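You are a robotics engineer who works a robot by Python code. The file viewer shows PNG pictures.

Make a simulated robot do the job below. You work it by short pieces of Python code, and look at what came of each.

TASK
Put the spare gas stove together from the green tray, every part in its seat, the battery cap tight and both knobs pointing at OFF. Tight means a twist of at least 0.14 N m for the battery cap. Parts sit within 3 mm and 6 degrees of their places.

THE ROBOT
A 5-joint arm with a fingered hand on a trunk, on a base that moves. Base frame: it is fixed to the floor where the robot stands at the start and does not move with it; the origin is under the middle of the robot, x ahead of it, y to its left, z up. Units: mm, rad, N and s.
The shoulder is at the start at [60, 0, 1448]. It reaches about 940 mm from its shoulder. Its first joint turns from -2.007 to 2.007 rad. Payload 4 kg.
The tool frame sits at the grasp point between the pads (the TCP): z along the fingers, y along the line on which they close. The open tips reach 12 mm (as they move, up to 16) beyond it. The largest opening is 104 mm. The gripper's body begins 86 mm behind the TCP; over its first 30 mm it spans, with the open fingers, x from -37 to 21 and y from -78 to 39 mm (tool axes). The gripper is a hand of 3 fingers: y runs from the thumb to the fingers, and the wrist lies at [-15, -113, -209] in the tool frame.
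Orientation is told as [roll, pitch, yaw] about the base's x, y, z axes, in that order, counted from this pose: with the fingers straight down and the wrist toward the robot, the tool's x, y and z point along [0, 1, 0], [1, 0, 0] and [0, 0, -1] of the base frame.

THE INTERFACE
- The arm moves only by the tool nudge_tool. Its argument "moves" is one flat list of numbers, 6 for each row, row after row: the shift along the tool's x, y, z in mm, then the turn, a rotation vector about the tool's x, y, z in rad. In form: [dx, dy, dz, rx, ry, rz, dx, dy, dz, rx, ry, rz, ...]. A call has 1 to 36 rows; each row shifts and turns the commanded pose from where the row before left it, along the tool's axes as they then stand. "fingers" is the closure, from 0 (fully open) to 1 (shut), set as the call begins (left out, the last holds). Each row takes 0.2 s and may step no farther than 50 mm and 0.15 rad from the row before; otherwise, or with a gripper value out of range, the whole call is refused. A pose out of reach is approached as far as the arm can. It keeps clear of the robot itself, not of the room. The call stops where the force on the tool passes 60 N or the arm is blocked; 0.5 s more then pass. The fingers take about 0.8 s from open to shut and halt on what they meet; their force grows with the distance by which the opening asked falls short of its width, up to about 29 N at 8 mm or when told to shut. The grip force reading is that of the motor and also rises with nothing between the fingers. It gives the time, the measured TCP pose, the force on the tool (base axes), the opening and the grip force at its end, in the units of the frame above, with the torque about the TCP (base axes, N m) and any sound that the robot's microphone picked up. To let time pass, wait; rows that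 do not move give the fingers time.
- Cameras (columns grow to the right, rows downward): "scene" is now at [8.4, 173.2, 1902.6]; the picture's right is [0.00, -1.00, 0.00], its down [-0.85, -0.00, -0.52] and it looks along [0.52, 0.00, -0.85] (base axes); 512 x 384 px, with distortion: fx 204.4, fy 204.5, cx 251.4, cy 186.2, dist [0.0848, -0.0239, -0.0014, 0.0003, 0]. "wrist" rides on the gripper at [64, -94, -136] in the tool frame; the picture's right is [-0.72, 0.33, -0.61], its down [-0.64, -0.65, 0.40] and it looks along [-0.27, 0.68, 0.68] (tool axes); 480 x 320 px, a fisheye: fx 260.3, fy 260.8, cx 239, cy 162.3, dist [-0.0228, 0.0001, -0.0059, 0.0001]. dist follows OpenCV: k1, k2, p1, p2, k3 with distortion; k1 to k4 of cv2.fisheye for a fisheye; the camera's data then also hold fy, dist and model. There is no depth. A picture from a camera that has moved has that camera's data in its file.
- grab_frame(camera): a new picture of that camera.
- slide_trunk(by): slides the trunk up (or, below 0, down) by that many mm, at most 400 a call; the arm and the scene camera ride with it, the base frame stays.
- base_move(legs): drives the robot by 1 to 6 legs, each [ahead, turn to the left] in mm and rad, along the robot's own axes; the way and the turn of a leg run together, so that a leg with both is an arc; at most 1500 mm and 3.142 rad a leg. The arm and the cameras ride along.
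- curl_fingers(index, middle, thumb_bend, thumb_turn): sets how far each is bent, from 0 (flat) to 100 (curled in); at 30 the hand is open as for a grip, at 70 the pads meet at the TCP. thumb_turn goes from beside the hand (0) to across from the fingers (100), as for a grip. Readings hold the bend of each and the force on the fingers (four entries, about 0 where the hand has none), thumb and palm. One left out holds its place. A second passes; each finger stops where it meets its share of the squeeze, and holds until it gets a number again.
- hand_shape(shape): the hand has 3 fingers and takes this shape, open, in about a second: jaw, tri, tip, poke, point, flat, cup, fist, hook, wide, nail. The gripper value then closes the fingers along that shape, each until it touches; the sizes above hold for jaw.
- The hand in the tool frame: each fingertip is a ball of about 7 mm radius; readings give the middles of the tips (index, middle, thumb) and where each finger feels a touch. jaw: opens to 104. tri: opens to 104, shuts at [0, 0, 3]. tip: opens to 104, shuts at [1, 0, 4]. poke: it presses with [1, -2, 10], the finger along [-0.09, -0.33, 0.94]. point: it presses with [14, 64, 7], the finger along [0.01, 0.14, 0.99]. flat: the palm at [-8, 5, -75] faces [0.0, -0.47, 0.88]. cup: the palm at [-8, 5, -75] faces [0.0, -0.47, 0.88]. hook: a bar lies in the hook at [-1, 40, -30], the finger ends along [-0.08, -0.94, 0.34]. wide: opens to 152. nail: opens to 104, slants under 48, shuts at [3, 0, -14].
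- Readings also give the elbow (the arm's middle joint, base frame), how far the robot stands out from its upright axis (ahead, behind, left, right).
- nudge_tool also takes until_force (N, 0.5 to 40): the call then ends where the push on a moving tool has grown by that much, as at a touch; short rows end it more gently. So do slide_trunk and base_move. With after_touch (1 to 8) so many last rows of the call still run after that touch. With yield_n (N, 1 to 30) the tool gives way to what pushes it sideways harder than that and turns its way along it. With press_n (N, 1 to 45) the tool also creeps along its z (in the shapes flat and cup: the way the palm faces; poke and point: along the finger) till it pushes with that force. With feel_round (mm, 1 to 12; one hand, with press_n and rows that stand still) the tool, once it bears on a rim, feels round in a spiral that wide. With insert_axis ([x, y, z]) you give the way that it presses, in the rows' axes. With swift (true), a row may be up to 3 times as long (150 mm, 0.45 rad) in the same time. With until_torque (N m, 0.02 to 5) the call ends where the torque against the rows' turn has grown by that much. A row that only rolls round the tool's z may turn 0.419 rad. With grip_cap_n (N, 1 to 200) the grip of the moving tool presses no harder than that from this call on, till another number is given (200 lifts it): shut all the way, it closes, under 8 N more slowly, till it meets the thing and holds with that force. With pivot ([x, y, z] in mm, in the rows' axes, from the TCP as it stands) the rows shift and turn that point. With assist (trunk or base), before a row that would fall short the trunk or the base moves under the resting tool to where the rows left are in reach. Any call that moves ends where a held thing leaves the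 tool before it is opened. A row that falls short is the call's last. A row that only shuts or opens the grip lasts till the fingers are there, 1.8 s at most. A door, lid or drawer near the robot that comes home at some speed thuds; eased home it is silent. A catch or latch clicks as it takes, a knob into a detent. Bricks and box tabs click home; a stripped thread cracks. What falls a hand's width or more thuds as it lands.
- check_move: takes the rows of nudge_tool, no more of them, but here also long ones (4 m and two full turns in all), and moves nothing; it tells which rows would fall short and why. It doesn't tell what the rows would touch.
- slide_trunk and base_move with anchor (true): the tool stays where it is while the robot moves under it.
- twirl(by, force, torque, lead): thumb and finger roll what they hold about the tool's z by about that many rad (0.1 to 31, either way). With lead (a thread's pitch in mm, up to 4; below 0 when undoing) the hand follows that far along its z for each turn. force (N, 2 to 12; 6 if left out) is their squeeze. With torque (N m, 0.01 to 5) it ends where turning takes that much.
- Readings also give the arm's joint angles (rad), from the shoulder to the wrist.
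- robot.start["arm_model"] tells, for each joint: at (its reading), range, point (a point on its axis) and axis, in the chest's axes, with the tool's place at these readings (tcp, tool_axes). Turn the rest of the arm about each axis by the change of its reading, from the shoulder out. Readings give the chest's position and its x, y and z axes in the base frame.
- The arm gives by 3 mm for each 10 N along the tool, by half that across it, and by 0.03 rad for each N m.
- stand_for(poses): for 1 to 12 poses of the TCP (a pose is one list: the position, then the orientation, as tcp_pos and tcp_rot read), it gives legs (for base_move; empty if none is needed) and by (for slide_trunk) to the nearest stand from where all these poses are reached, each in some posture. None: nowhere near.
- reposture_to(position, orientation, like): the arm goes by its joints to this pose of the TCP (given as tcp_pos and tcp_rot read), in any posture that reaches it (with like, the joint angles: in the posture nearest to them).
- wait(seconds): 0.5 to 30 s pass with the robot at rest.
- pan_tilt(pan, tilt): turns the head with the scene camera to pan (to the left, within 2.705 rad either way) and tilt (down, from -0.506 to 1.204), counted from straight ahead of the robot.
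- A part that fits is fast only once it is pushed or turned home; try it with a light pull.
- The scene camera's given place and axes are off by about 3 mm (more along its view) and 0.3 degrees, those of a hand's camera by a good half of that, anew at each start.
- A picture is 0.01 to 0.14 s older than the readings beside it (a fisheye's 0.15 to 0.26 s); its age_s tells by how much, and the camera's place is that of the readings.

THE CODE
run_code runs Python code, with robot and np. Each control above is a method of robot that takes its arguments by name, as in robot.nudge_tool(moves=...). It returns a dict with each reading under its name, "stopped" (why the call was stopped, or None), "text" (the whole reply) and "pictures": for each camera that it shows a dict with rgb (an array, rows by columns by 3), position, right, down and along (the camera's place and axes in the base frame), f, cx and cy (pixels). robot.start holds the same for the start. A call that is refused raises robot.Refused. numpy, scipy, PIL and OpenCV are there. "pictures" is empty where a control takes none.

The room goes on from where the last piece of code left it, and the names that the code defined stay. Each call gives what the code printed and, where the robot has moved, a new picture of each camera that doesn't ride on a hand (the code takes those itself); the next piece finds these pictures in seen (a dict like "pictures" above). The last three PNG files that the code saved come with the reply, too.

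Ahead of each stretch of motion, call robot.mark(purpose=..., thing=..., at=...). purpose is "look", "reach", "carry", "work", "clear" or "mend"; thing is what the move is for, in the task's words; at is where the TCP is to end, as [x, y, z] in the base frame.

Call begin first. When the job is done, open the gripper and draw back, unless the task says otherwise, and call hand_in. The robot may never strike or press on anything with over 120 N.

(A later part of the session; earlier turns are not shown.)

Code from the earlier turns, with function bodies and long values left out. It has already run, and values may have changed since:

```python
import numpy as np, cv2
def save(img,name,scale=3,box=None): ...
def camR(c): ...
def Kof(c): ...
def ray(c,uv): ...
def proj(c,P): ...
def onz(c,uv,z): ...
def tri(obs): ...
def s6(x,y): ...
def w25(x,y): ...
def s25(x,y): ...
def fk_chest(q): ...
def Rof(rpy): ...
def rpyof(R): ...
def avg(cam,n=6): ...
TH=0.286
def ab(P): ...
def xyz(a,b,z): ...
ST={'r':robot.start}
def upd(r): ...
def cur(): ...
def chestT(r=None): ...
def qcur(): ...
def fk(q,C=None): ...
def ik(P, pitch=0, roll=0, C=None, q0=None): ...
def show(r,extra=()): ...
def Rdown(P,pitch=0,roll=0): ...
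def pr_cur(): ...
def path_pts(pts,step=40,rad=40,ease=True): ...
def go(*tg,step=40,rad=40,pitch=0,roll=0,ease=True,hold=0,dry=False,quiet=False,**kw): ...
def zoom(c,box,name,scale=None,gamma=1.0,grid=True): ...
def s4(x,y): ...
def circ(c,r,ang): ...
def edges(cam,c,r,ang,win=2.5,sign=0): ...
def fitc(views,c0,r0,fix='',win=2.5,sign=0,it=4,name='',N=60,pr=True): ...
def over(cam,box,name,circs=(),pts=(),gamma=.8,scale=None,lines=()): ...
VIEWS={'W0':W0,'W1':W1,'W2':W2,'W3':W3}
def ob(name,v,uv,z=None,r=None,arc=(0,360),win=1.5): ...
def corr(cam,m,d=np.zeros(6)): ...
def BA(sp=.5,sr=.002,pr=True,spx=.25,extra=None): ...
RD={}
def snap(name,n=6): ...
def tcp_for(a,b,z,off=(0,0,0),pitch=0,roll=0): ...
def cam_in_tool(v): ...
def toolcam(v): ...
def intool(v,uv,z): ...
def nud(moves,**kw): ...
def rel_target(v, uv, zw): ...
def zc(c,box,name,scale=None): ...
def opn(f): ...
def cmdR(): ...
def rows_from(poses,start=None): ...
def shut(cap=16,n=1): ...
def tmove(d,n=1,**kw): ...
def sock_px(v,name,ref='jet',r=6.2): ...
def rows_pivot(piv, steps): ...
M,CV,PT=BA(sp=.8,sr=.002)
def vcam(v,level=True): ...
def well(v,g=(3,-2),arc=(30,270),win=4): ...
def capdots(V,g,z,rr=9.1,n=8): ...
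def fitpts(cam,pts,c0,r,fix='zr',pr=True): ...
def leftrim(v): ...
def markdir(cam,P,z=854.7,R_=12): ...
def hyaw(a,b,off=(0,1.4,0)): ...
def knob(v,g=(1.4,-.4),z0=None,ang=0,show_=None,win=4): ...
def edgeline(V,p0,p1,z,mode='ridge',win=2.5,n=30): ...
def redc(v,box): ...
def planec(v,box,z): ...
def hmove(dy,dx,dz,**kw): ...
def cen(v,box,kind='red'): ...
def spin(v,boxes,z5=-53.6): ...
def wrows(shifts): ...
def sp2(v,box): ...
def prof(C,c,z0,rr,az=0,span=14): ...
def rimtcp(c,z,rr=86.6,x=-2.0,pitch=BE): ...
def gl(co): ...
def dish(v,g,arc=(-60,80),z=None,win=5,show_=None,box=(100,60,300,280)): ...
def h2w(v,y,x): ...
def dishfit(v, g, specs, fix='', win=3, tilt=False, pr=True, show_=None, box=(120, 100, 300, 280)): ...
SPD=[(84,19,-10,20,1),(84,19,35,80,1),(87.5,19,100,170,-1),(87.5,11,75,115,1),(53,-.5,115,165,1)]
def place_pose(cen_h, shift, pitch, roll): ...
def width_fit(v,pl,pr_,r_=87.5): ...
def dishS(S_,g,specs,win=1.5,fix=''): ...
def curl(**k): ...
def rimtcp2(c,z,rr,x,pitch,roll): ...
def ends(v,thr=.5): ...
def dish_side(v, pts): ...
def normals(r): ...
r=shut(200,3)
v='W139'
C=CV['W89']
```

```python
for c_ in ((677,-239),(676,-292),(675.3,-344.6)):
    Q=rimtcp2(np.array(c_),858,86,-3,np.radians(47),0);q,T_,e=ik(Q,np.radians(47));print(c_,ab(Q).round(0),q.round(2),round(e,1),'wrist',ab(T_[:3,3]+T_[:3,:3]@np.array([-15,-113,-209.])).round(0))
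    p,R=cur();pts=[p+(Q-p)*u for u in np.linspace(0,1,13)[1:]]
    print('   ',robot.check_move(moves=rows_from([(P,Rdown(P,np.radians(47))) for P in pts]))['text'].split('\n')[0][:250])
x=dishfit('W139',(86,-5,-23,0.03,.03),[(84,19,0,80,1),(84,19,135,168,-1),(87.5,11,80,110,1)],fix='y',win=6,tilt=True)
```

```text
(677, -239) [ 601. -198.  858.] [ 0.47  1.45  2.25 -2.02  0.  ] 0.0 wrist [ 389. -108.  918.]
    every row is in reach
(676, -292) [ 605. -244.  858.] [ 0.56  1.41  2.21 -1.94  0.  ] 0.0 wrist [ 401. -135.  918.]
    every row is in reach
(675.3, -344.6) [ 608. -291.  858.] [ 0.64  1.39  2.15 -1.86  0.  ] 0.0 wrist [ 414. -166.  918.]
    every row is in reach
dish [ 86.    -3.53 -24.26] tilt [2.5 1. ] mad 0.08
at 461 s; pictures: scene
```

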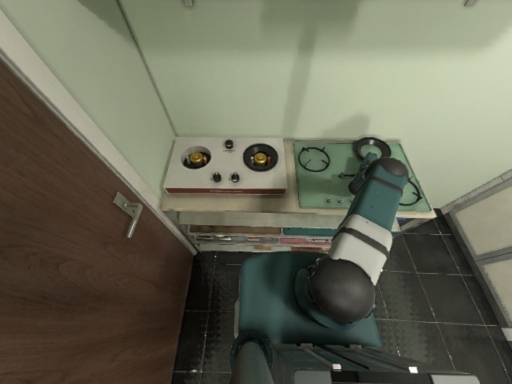

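```python
import inspect
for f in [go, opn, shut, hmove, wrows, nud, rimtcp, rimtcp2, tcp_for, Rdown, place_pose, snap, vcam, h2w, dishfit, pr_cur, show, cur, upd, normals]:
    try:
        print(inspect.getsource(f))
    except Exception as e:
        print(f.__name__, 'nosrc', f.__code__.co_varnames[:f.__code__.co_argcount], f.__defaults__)
pr_cur()
v=snap('W140')
```

```text
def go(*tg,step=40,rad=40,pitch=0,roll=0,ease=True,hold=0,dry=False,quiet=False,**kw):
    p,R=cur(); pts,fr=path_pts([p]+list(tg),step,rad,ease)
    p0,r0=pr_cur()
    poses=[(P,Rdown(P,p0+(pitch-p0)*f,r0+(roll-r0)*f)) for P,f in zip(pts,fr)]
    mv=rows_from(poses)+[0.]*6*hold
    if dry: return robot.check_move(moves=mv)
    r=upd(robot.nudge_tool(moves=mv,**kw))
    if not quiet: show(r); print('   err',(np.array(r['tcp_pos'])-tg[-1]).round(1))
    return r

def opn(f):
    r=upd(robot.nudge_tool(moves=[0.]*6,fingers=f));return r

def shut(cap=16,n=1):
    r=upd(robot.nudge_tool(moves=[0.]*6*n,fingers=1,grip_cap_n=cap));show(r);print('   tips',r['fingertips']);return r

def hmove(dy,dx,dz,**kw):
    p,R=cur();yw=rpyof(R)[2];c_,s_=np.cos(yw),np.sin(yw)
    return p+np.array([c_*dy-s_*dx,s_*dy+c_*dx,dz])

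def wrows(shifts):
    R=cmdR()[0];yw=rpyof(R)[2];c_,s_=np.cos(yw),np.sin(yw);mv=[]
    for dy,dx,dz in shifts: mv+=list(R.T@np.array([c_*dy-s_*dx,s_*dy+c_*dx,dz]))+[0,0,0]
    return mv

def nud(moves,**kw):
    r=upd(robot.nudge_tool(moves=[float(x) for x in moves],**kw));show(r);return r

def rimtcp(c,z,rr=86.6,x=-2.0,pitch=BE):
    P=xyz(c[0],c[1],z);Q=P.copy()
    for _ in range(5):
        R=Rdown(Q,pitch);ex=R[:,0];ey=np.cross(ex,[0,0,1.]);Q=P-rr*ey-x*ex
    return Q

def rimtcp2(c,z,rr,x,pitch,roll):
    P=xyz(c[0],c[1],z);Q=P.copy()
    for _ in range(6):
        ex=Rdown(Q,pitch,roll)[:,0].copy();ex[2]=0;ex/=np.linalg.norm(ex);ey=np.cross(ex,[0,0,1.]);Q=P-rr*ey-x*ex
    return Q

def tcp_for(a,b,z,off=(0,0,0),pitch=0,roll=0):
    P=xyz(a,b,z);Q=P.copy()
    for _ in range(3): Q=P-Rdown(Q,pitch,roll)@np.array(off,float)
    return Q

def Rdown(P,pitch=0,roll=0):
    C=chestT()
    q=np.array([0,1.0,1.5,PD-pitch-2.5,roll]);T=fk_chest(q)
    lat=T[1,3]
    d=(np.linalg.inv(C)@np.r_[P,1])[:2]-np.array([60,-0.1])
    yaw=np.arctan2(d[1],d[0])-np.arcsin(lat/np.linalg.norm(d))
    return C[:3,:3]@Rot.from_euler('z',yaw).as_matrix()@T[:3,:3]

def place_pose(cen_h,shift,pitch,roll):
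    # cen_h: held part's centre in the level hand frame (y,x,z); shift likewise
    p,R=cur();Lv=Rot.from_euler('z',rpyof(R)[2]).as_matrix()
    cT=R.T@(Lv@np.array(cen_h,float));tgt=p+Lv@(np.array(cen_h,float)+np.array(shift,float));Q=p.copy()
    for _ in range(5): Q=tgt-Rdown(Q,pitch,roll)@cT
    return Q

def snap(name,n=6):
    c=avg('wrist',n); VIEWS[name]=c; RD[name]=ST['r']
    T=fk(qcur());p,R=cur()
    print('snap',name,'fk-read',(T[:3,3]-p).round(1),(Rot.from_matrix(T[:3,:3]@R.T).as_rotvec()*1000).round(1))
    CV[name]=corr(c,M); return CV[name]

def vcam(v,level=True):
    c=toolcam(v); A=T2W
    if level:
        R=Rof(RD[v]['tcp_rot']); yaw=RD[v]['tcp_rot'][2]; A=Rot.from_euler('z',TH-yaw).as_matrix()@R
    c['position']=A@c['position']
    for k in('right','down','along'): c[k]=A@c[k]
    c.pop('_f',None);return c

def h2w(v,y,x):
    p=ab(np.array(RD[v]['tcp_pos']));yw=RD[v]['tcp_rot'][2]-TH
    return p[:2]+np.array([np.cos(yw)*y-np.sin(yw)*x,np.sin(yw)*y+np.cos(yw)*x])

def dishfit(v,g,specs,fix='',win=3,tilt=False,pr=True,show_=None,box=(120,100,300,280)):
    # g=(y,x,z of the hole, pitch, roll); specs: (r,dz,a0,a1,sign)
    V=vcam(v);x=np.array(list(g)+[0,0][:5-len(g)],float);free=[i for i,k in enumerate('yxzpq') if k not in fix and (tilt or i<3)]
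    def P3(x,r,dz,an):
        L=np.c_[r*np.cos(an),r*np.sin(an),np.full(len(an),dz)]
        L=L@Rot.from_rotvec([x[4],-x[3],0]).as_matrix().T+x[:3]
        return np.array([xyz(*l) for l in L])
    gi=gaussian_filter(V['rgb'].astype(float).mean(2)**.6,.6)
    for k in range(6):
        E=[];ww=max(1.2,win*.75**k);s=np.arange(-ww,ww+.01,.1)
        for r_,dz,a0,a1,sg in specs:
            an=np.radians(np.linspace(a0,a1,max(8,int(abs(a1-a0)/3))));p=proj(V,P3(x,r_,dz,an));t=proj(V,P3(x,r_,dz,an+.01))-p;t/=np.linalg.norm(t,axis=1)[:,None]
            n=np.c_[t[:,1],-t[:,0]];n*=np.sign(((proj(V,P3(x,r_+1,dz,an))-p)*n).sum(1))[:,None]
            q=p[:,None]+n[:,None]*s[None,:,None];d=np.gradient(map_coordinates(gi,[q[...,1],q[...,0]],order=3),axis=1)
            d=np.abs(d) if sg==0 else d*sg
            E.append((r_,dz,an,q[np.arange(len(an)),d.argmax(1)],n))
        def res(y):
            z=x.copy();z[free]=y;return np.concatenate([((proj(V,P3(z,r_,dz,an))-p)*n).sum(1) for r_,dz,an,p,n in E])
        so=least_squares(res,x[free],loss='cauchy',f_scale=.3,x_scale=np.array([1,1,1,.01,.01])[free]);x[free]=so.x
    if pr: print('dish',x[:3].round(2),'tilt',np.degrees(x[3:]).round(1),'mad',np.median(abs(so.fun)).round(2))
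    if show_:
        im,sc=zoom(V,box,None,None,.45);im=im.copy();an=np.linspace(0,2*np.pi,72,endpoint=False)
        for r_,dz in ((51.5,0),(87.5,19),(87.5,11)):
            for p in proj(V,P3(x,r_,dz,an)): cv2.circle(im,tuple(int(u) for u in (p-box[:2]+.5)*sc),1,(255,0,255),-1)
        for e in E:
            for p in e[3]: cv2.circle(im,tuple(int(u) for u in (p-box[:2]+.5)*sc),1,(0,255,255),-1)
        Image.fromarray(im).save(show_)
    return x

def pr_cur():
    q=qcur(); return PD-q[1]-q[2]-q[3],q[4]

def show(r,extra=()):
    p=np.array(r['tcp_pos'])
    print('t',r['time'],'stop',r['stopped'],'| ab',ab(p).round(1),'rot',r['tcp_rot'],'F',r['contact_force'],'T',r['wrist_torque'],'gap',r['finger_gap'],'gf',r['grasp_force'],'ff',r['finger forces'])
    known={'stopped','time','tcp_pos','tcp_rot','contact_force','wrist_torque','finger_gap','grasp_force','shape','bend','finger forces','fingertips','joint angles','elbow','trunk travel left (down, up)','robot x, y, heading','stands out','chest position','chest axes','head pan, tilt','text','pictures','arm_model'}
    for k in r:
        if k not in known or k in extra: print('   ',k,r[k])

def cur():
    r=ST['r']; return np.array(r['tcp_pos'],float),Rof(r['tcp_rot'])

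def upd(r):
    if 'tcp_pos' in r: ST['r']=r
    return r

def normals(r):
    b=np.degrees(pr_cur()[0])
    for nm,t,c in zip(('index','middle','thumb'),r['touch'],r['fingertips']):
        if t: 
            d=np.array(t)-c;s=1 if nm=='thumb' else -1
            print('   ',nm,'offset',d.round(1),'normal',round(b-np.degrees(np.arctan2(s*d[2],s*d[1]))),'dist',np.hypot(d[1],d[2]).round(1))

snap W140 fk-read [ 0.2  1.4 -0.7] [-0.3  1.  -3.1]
at 461 s; pictures: none, as the robot has not moved
```

```python
save(v,'w.png') if False else None
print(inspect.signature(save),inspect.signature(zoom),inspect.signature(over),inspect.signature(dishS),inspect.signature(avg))
from PIL import Image
im=(255*(np.clip(v['rgb'].astype(float)/255,0,1))**.6).astype(np.uint8)
Image.fromarray(im).resize((1440,960),Image.BICUBIC).save('w.png')
sc=avg('scene',6)
im=(255*(np.clip(sc['rgb'].astype(float)/255,0,1))**.8).astype(np.uint8)
Image.fromarray(im).resize((1536,1152),Image.BICUBIC).save('s.png')
show(ST['r']); print(ST['r']['fingertips'],ST['r'].get('touch'),ST['r']['joint angles'],np.degrees(pr_cur()))
print(SPD)
```

```text
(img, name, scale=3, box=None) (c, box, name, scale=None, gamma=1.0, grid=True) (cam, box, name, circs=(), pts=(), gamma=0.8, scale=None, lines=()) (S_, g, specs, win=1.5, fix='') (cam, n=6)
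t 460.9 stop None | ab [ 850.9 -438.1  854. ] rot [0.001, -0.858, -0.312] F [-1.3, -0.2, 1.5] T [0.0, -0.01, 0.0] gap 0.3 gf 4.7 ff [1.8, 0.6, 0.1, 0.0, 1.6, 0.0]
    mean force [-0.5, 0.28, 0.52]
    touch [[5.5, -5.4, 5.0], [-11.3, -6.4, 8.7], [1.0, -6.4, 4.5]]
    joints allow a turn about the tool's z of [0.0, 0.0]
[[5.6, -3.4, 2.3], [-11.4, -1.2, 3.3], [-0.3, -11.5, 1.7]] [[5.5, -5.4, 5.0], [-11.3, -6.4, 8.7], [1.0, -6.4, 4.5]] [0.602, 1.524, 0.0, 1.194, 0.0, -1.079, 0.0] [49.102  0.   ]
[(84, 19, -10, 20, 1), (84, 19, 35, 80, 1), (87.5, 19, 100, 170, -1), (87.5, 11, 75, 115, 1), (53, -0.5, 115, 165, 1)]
at 461 s; pictures: w.png, s.png
```

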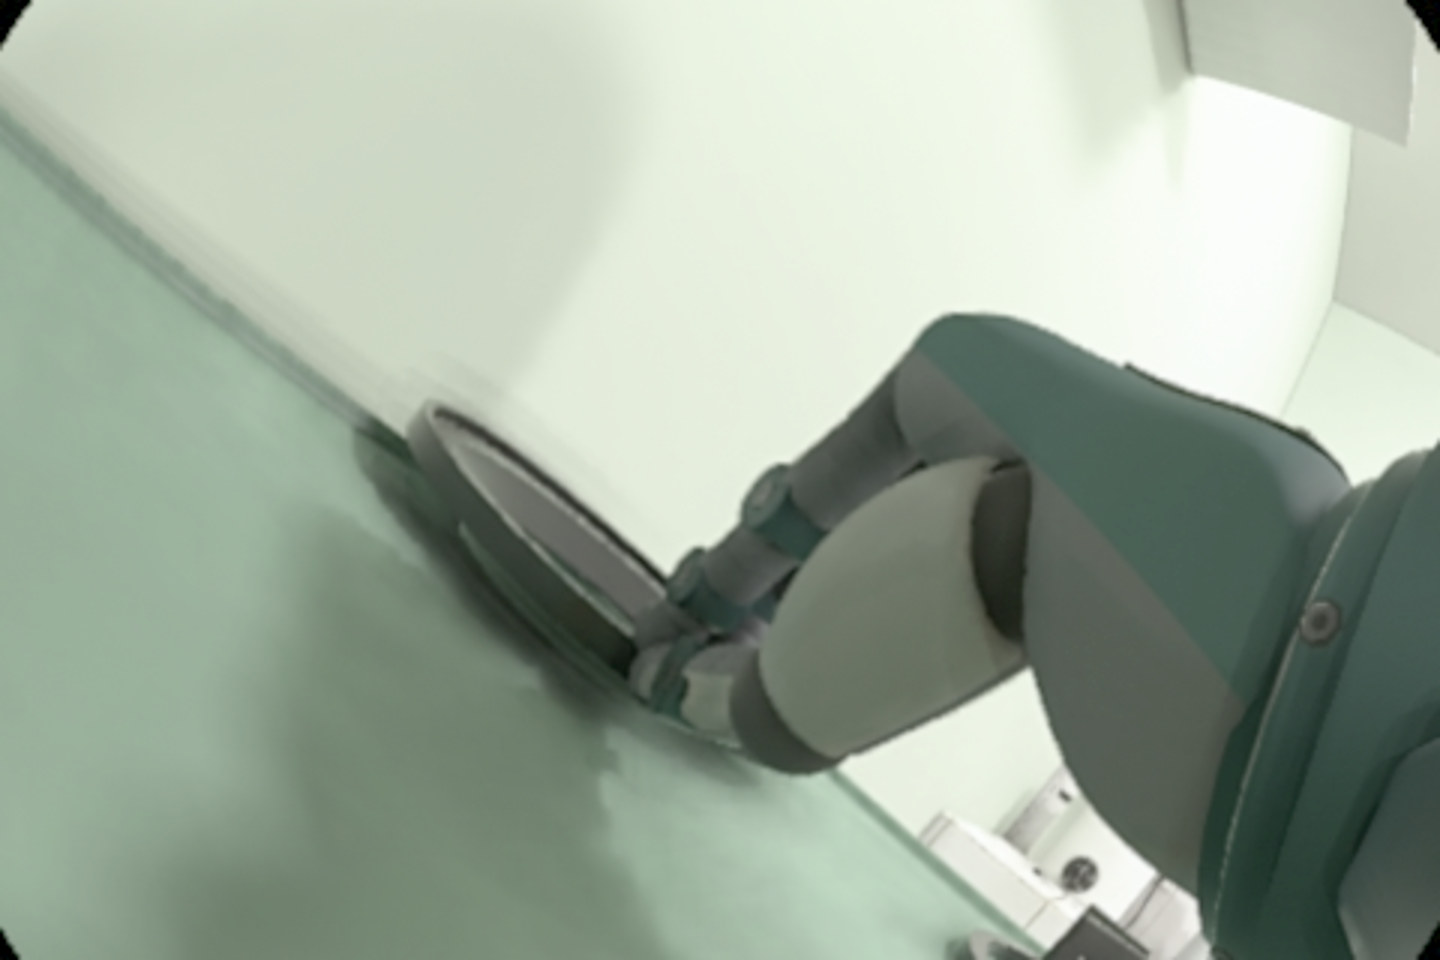

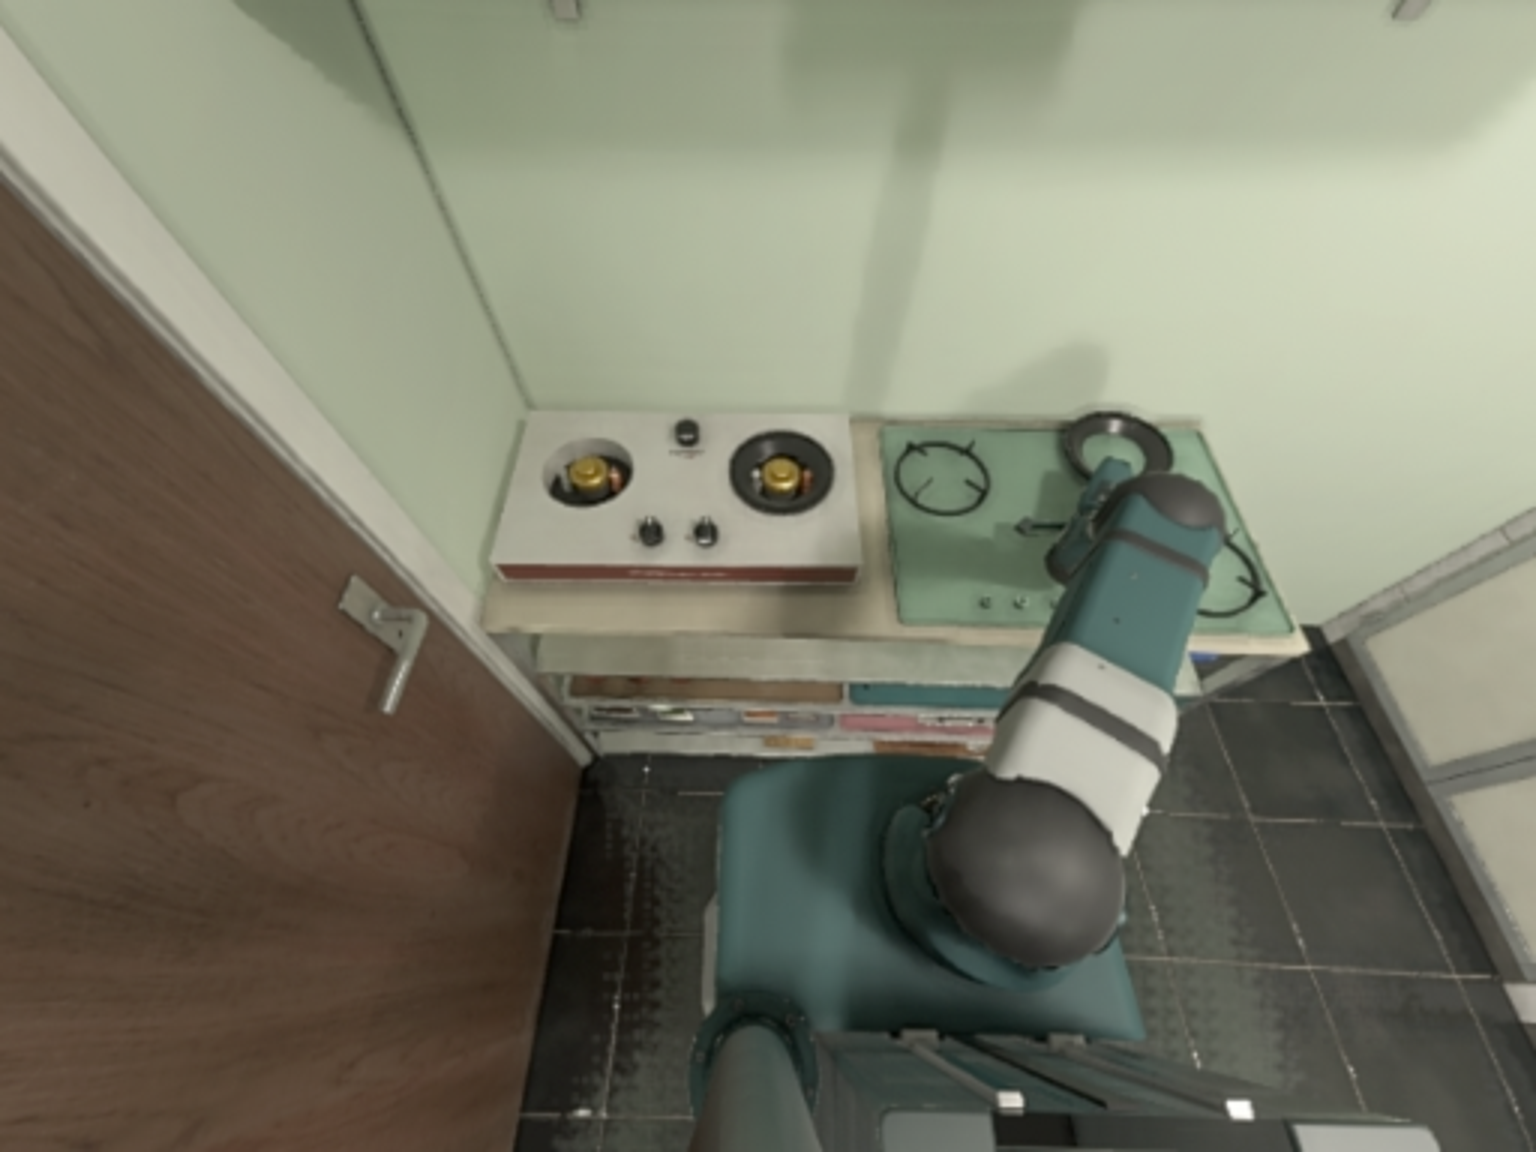

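```python
P=hmove(-1.5,0,-11)
robot.mark(purpose='mend',thing='second drip dish: take its rim again',at=[float(x) for x in P])
r=nud(wrows([(-1.5,0,0),(-.5,0,-1),(0,0,-3),(0,0,-2.5),(0,0,-2),(.3,0,-1.5),(.3,0,-1.5),(0,0,-1.5)]),fingers=.89,until_force=3)
print(r['fingertips'],r.get('touch'))
v=snap('W141')
g=dishfit('W141',(87,-3.5,-19,0.04,0),SPD[:4],tilt=True,show_='f.png')
```

```text
t 462.9 stop None | ab [ 848.4 -435.3  841.4] rot [0.001, -0.86, -0.315] F [-1.4, 1.3, 2.3] T [-0.03, -0.01, 0.0] gap 6.4 gf 0.1 ff [2.5, 0.1, 0.0, 0.0, 1.2, 0.0]
    touch [[5.8, 0.2, 6.1], None, [3.7, -11.5, 8.6]]
    joints allow a turn about the tool's z of [0.0, 0.0]
[[6.1, 2.6, 2.0], [-11.2, 5.3, 2.6], [0.2, -9.7, 1.7]] [[5.8, 0.2, 6.1], None, [3.7, -11.5, 8.6]]
snap W141 fk-read [ 1.4 -0.  -0.4] [ 0.3  2.7 -0.1]
dish [ 54.33   1.18 -14.73] tilt [ 1.6 -0.3] mad 0.62
at 464 s; pictures: scene, f.png
```

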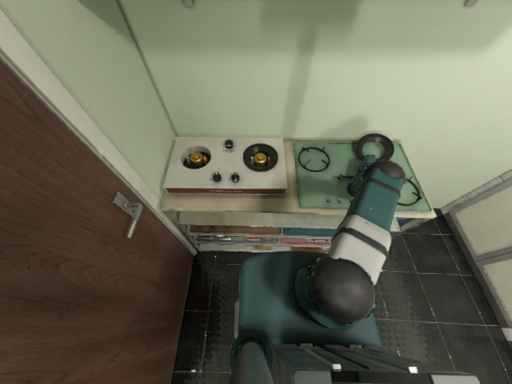

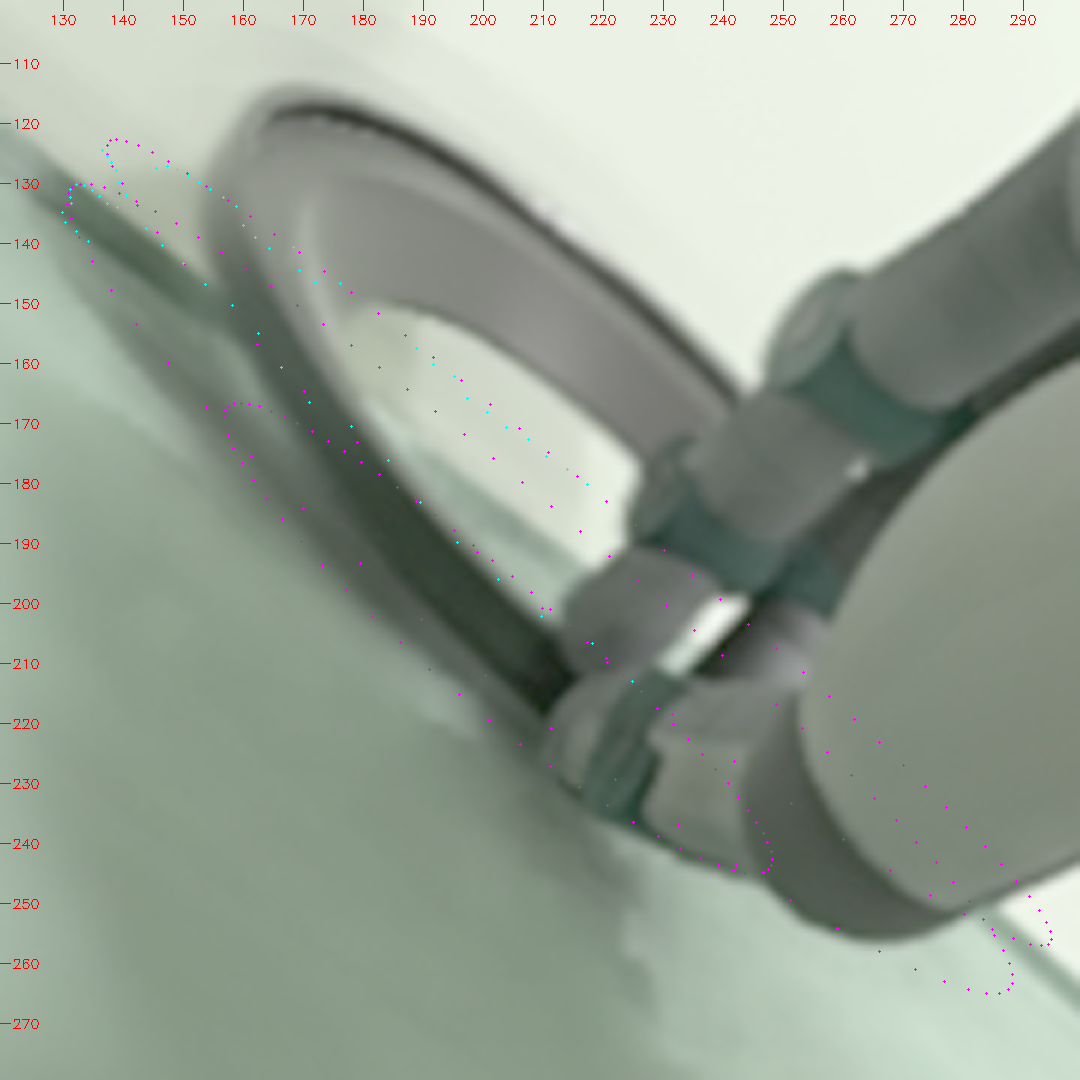

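```python
print(r['text'])
g=dishfit('W141',(84,-3.5,-7,0.25,0),SPD[:4],tilt=True,show_='f.png',win=5)
for k in ['W13%d'%i for i in range(10)]:
    if k in RD: print(k,RD[k]['time'],RD[k]['finger_gap'],RD[k]['bend'],RD[k]['fingertips'],RD[k]['finger forces'],ab(np.array(RD[k]['tcp_pos'])).round(1),RD[k]['tcp_rot'])
```

```text
time: 462.9
tcp_pos: [936.8, -178.3, 841.4]
tcp_rot: [0.001, -0.86, -0.315]
contact_force: [-1.4, 1.3, 2.3]
wrist_torque: [-0.03, -0.01, 0.0]
finger_gap: 6.4
grasp_force: 0.1
shape: jaw
bend: [72.0, 71.0, 66.0, 100.0]
finger forces: [2.5, 0.1, 0.0, 0.0, 1.2, 0.0]
fingertips: [[6.1, 2.6, 2.0], [-11.2, 5.3, 2.6], [0.2, -9.7, 1.7]]
touch: [[5.8, 0.2, 6.1], -, [3.7, -11.5, 8.6]]
joint angles: [0.602, 1.559, 0.0, 1.162, 0.0, -1.082, 0.0]
elbow: [540.8, -66.0, 1204.1]
joints allow a turn about the tool's z of: [0.0, 0.0]
trunk travel left (down, up): [-747.0, 243.0]
robot x, y, heading: [160.9, 21.9, 0.29]
stands out: [705.0, 286.0, 326.0, 440.0]
chest position: [161.6, 22.7, 1233.7]
chest axes: [[0.9589, 0.2836, 0.0003], [-0.2836, 0.9589, -0.0002], [-0.0003, 0.0001, 1.0]]
head pan, tilt: [0.003, 1.021]
dish [112.04   0.45  -3.53] tilt [15.2 -7.6] mad 0.64
W130 438.4 2.7 [70.0, 69.0, 69.0, 100.0] [[5.8, 8.2, 4.2], [-11.5, 8.1, 3.8], [1.2, -6.6, 1.3]] [9.5, 5.0, 0.0, 0.0, 15.7, 0.0] [ 828.8 -449.8  866.1] [0.032, -0.835, -0.372]
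W131 440.9 0.3 [70.0, 71.0, 70.0, 100.0] [[5.8, 4.5, 4.1], [-11.2, 4.1, 3.0], [-0.1, -4.4, 2.9]] [0.1, 0.1, 0.0, 0.0, 0.0, 0.0] [ 846.4 -390.8  880.3] [0.001, -0.838, -0.265]
W132 441.8 8.7 [65.0, 66.0, 66.0, 100.0] [[6.2, 12.1, 4.1], [-11.2, 13.2, 3.8], [0.1, -13.1, 3.5]] [0.0, 0.0, 0.0, 0.0, 0.0, 0.0] [ 846.5 -390.4  883.2] [0.001, -0.842, -0.267]
W133 445.5 10.9 [66.0, 66.0, 66.0, 100.0] [[5.8, 12.5, 3.7], [-11.2, 13.2, 3.8], [-0.3, -11.5, 2.4]] [0.0, 0.1, 0.1, 0.0, 2.1, 0.1] [ 844.5 -407.1  844.5] [-0.001, -0.821, -0.285]
W134 447.2 11.1 [66.0, 66.0, 66.0, 100.0] [[5.8, 12.5, 3.7], [-11.2, 13.2, 3.8], [-0.8, -14.1, 3.5]] [0.0, 0.1, 0.0, 0.0, 0.6, 0.1] [ 847.  -409.9  859. ] [-0.003, -0.821, -0.286]
W135 450.1 34.1 [57.0, 57.0, 57.0, 100.0] [[5.6, 24.6, 3.9], [-11.0, 24.4, 4.2], [0.1, -23.9, 3.6]] [0.0, 0.0, 0.0, 0.0, 2.9, 0.1] [ 852.2 -413.1  852.7] [-0.006, -0.853, -0.282]
W136 452.2 16.4 [69.0, 68.0, 65.0, 100.0] [[5.8, 10.7, 2.3], [-11.3, 11.6, 1.7], [0.4, -9.6, -0.1]] [1.1, 0.0, 0.0, 0.1, 1.6, 0.0] [ 855.7 -415.6  850.9] [-0.007, -0.854, -0.284]
W137 452.9 14.0 [69.0, 67.0, 65.0, 100.0] [[6.2, 10.3, 2.8], [-10.6, 12.5, 3.2], [1.1, -11.1, 1.9]] [0.0, 0.0, 0.0, 0.0, 0.7, 0.1] [ 855.9 -415.1  851.1] [-0.007, -0.854, -0.283]
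W138 457.6 32.4 [57.0, 57.0, 58.0, 100.0] [[5.5, 24.1, 4.3], [-10.9, 24.6, 3.8], [0.0, -23.6, 2.9]] [0.0, 0.0, 0.1, 0.1, 2.9, 0.0] [ 850.9 -433.   853.2] [0.002, -0.86, -0.31]
W139 460.9 0.3 [72.0, 72.0, 65.0, 100.0] [[5.6, -3.4, 2.3], [-11.4, -1.2, 3.3], [-0.3, -11.5, 1.7]] [1.8, 0.6, 0.1, 0.0, 1.6, 0.0] [ 850.9 -438.1  854. ] [0.001, -0.858, -0.312]
at 464 s; pictures: f.png
```

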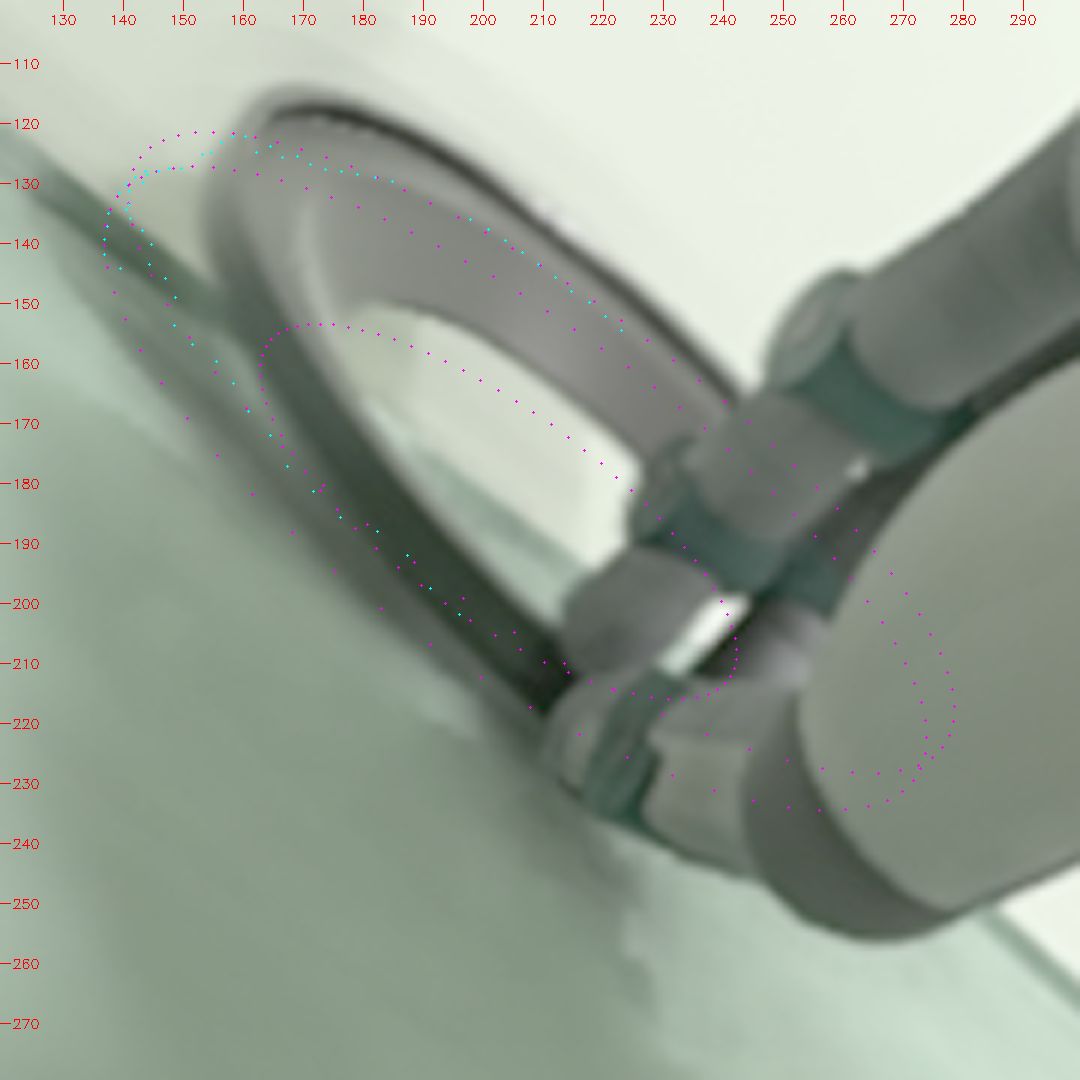

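```python
r=nud(wrows([(0,0,3),(-.5,0,3),(0,0,2)]),fingers=.77)
print(r['fingertips'],r.get('touch'),r['bend'])
v=snap('W142')
g=dishfit('W142',(88,-3.5,-23,0.04,0),SPD[:4],tilt=True,show_='f.png')
```

```text
t 465.2 stop None | ab [ 850.2 -436.1  850.4] rot [0.001, -0.861, -0.317] F [2.8, 0.4, 6.0] T [0.05, -0.04, -0.05] gap 25.6 gf 0.1 ff [0.1, 0.0, 0.0, 0.0, 5.6, 0.1]
    touch [None, None, [4.0, -23.2, 12.4]]
    joints allow a turn about the tool's z of [0.0, 0.0]
[[6.0, 19.5, 3.9], [-10.7, 18.6, 3.5], [0.3, -20.4, 2.6]] [None, None, [4.0, -23.2, 12.4]] [60.0, 61.0, 60.0, 100.0]
snap W142 fk-read [ 0.9 -0.4 -0.3] [-0.7 -0.1  1.7]
dish [ 58.21   1.36 -18.16] tilt [-0.4 -3.1] mad 0.77
at 465 s; pictures: scene, f.png
```

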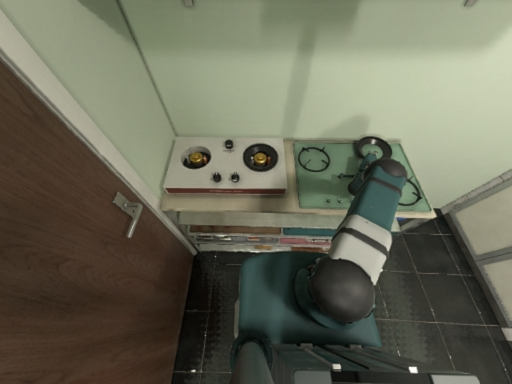

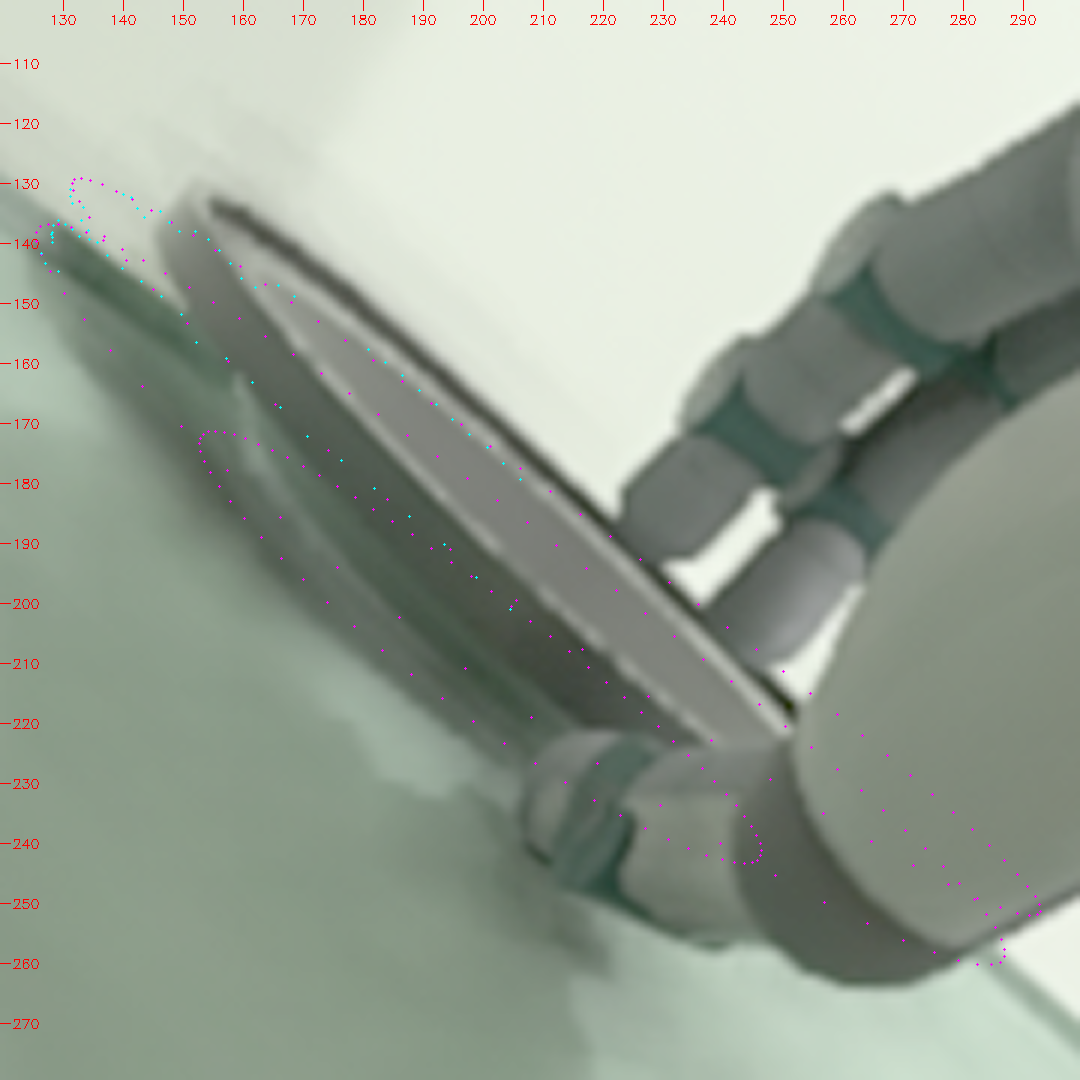

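```python
for y0 in (88,92,96):
    for t0 in (0.04,0.08):
        g=dishfit('W142',(y0,-3.5,-21,t0,0),SPD[:4],fix='y',tilt=True,win=4)
g=dishfit('W142',(92,-3.5,-21,0.06,0),SPD[:4],fix='y',tilt=True,win=4,show_='f.png')
```

```text
dish [ 88.    -3.52 -20.46] tilt [4.6 2.8] mad 0.2
dish [ 88.     3.38 -21.88] tilt [5.7 2.7] mad 0.37
dish [ 92.    -3.31 -20.92] tilt [4.8 3. ] mad 0.24
dish [ 92.     3.87 -22.19] tilt [5.8 2.8] mad 0.31
dish [ 96.    -2.92 -21.2 ] tilt [4.9 3. ] mad 0.23
dish [ 96.     0.79 -22.76] tilt [6.2 2.9] mad 0.29
dish [ 92.    -3.29 -20.89] tilt [4.8 3. ] mad 0.24
at 465 s; pictures: f.png
```

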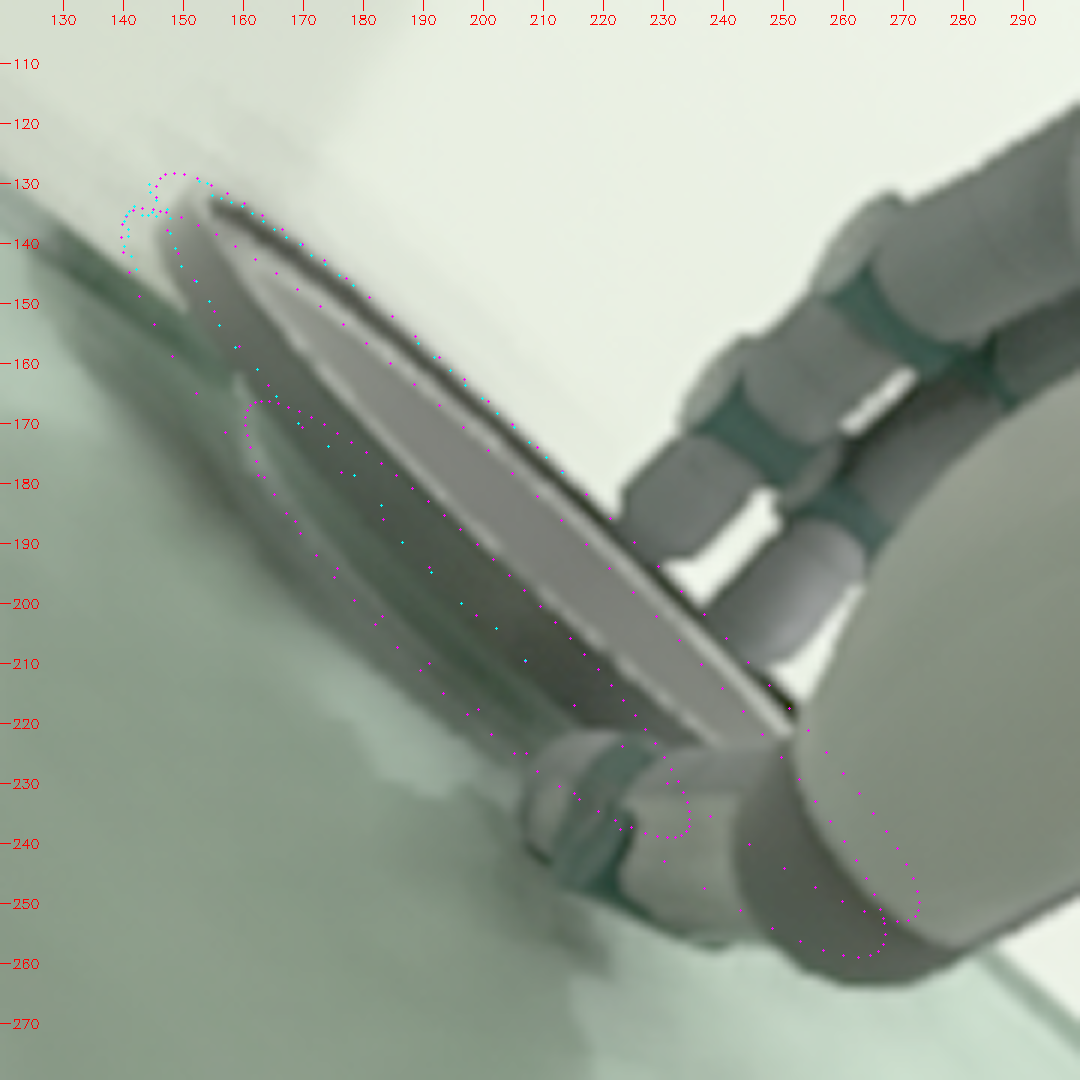

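```python
for y0 in (86,90,94,98,102):
    best=None
    for x0 in (-6,-10,-13):
        g=dishfit('W142',(y0,x0,-21,0.08,0.05),[(84,19,-10,20,1),(84,19,35,70,1),(87.5,19,100,170,-1),(87.5,11,75,105,1),(87.5,15,62,80,1)],fix='y',tilt=True,win=3)
sc=avg('scene',8)
zoom(sc,(335,120,415,190),'s.png',gamma=.7)
zoom(CV['W142'],(120,110,270,260),'w.png',gamma=.45)
```

```text
dish [ 86.    -3.61 -20.34] tilt [4.5 2.8] mad 0.26
dish [ 86.    -8.34 -17.92] tilt [2.7 2.6] mad 0.15
dish [ 86.    -8.42 -17.65] tilt [2.6 2.3] mad 0.17
dish [ 90.    -7.06 -21.37] tilt [4.6 5.6] mad 0.81
dish [ 90.    -8.08 -17.87] tilt [2.6 2.4] mad 0.18
dish [ 90.    -8.1  -17.88] tilt [2.6 2.4] mad 0.17
dish [ 94.    -7.26 -21.65] tilt [5.1 3.8] mad 0.4
dish [ 94.    -7.81 -18.15] tilt [2.7 2.5] mad 0.18
dish [ 94.    -7.82 -18.14] tilt [2.7 2.4] mad 0.19
dish [ 98.    -7.5  -18.36] tilt [2.8 2.5] mad 0.14
dish [ 98.    -7.53 -18.36] tilt [2.8 2.5] mad 0.14
dish [ 98.    -7.54 -18.36] tilt [2.8 2.5] mad 0.19
dish [102.    -7.27 -18.56] tilt [2.8 2.5] mad 0.18
dish [102.    -7.26 -18.56] tilt [2.8 2.5] mad 0.18
dish [102.    -7.35 -18.56] tilt [2.8 2.4] mad 0.15
at 465 s; pictures: s.png, w.png
```

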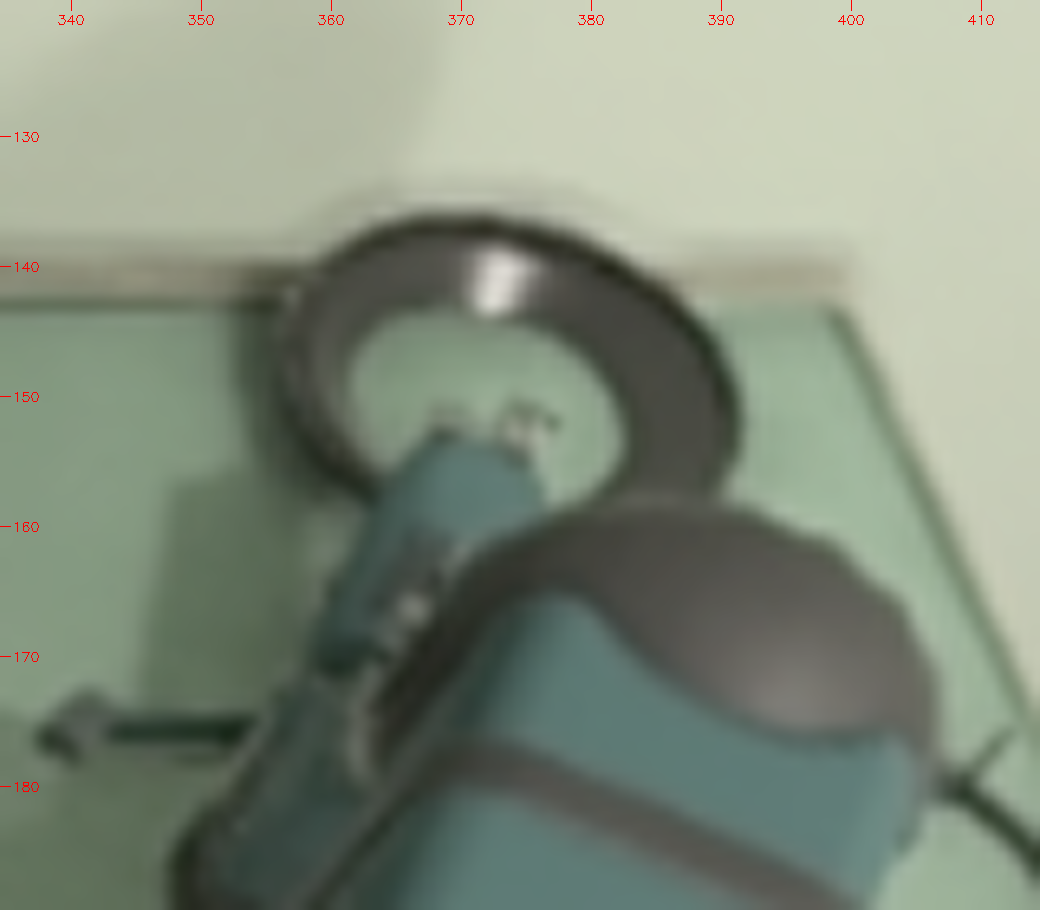

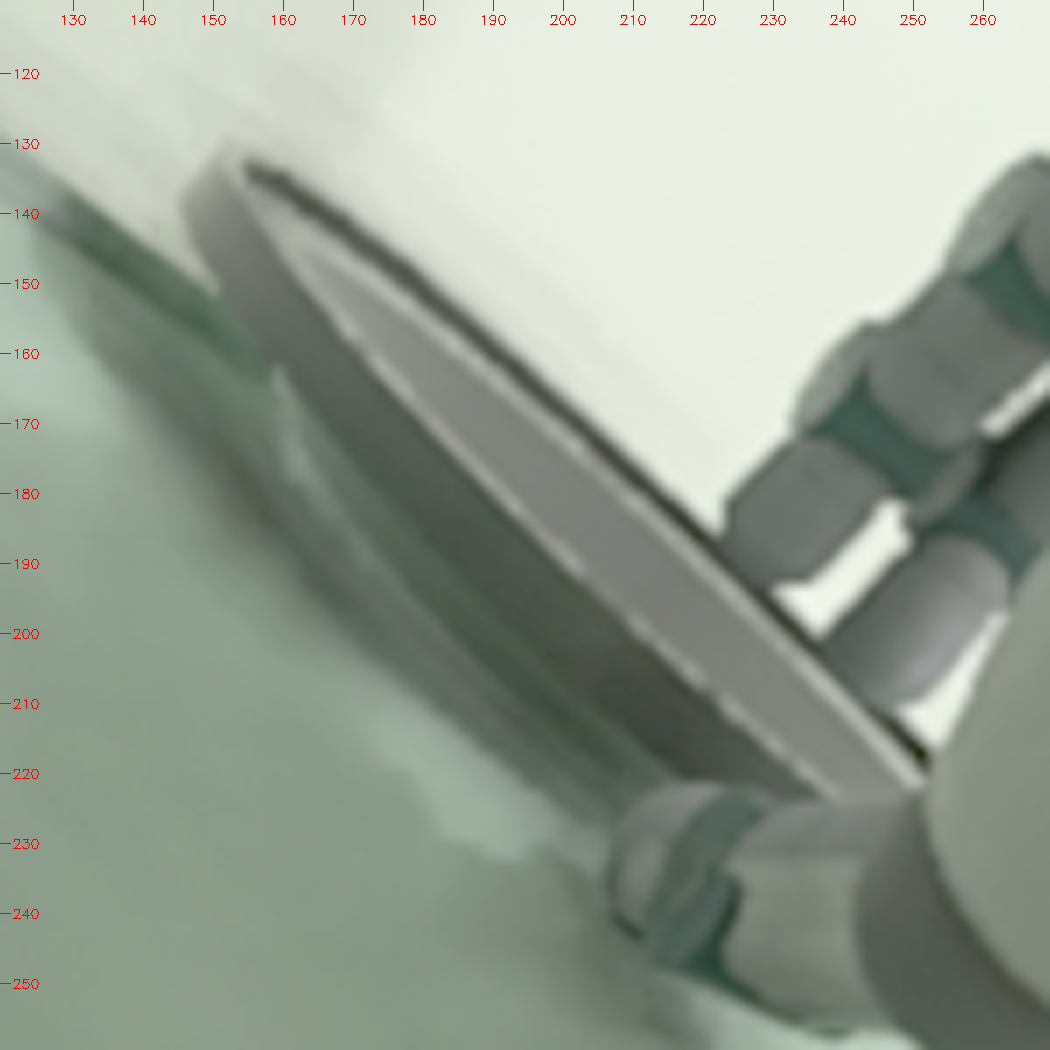

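```python
spS=[(87.5,19,-150,60,1),(51.5,0,-120,130,-1)]
x=dishS(sc,(923,-492,827,.05,0),spS)
x2=dishS(sc,(923,-492,827,.05,0),spS,fix='zpq')
p=ab(cur()[0]);yw=ST['r']['tcp_rot'][2]-TH
for xx in (x,x2):
    d=xx[:2]-p[:2];print('hand y,x',(np.cos(yw)*d[0]+np.sin(yw)*d[1]).round(1),(-np.sin(yw)*d[0]+np.cos(yw)*d[1]).round(1))
```

```text
[ 920.2 -489.7  828. ] [ 4.7 -0.4] 0.13
[ 922.7 -491.3  827. ] [2.9 0. ] 0.15
hand y,x 88.0 -4.5
hand y,x 91.0 -4.4
at 465 s; pictures: none, as the robot has not moved
```

```python
r=nud(wrows([(0,-2,0),(.5,-1.5,-2),(.5,0,-2),(0,0,-1.2)]),fingers=.89)
print(r['fingertips'],r.get('touch'),r['bend'])
v=snap('W143')
SPE=[(84,19,-10,20,1),(84,19,35,70,1),(87.5,19,100,170,-1),(87.5,11,75,105,1),(87.5,15,62,80,1)]
g=dishfit('W143',(88,-4,-13,0.05,0.04),SPE,fix='y',tilt=True,win=3,show_='f.png')
```

```text
t 466.5 stop None | ab [ 849.7 -438.5  842.3] rot [0.001, -0.859, -0.319] F [-2.3, 0.7, 2.9] T [0.01, -0.03, 0.0] gap 9.7 gf 0.1 ff [1.9, 1.0, 0.1, 0.0, 0.0, 0.0]
    touch [[6.1, 5.1, 8.3], [-11.0, 5.3, 7.6], None]
    joints allow a turn about the tool's z of [0.0, 0.0]
[[6.6, 9.3, 3.8], [-11.0, 10.4, 2.7], [-0.4, -6.2, 1.1]] [[6.1, 5.1, 8.3], [-11.0, 5.3, 7.6], None] [70.0, 68.0, 68.0, 100.0]
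snap W143 fk-read [-0.4 -1.5  1.8] [-0.6 -0.1 -1.1]
dish [ 88.   -10.94 -12.65] tilt [4.3 0.8] mad 0.32
at 467 s; pictures: scene, f.png
```

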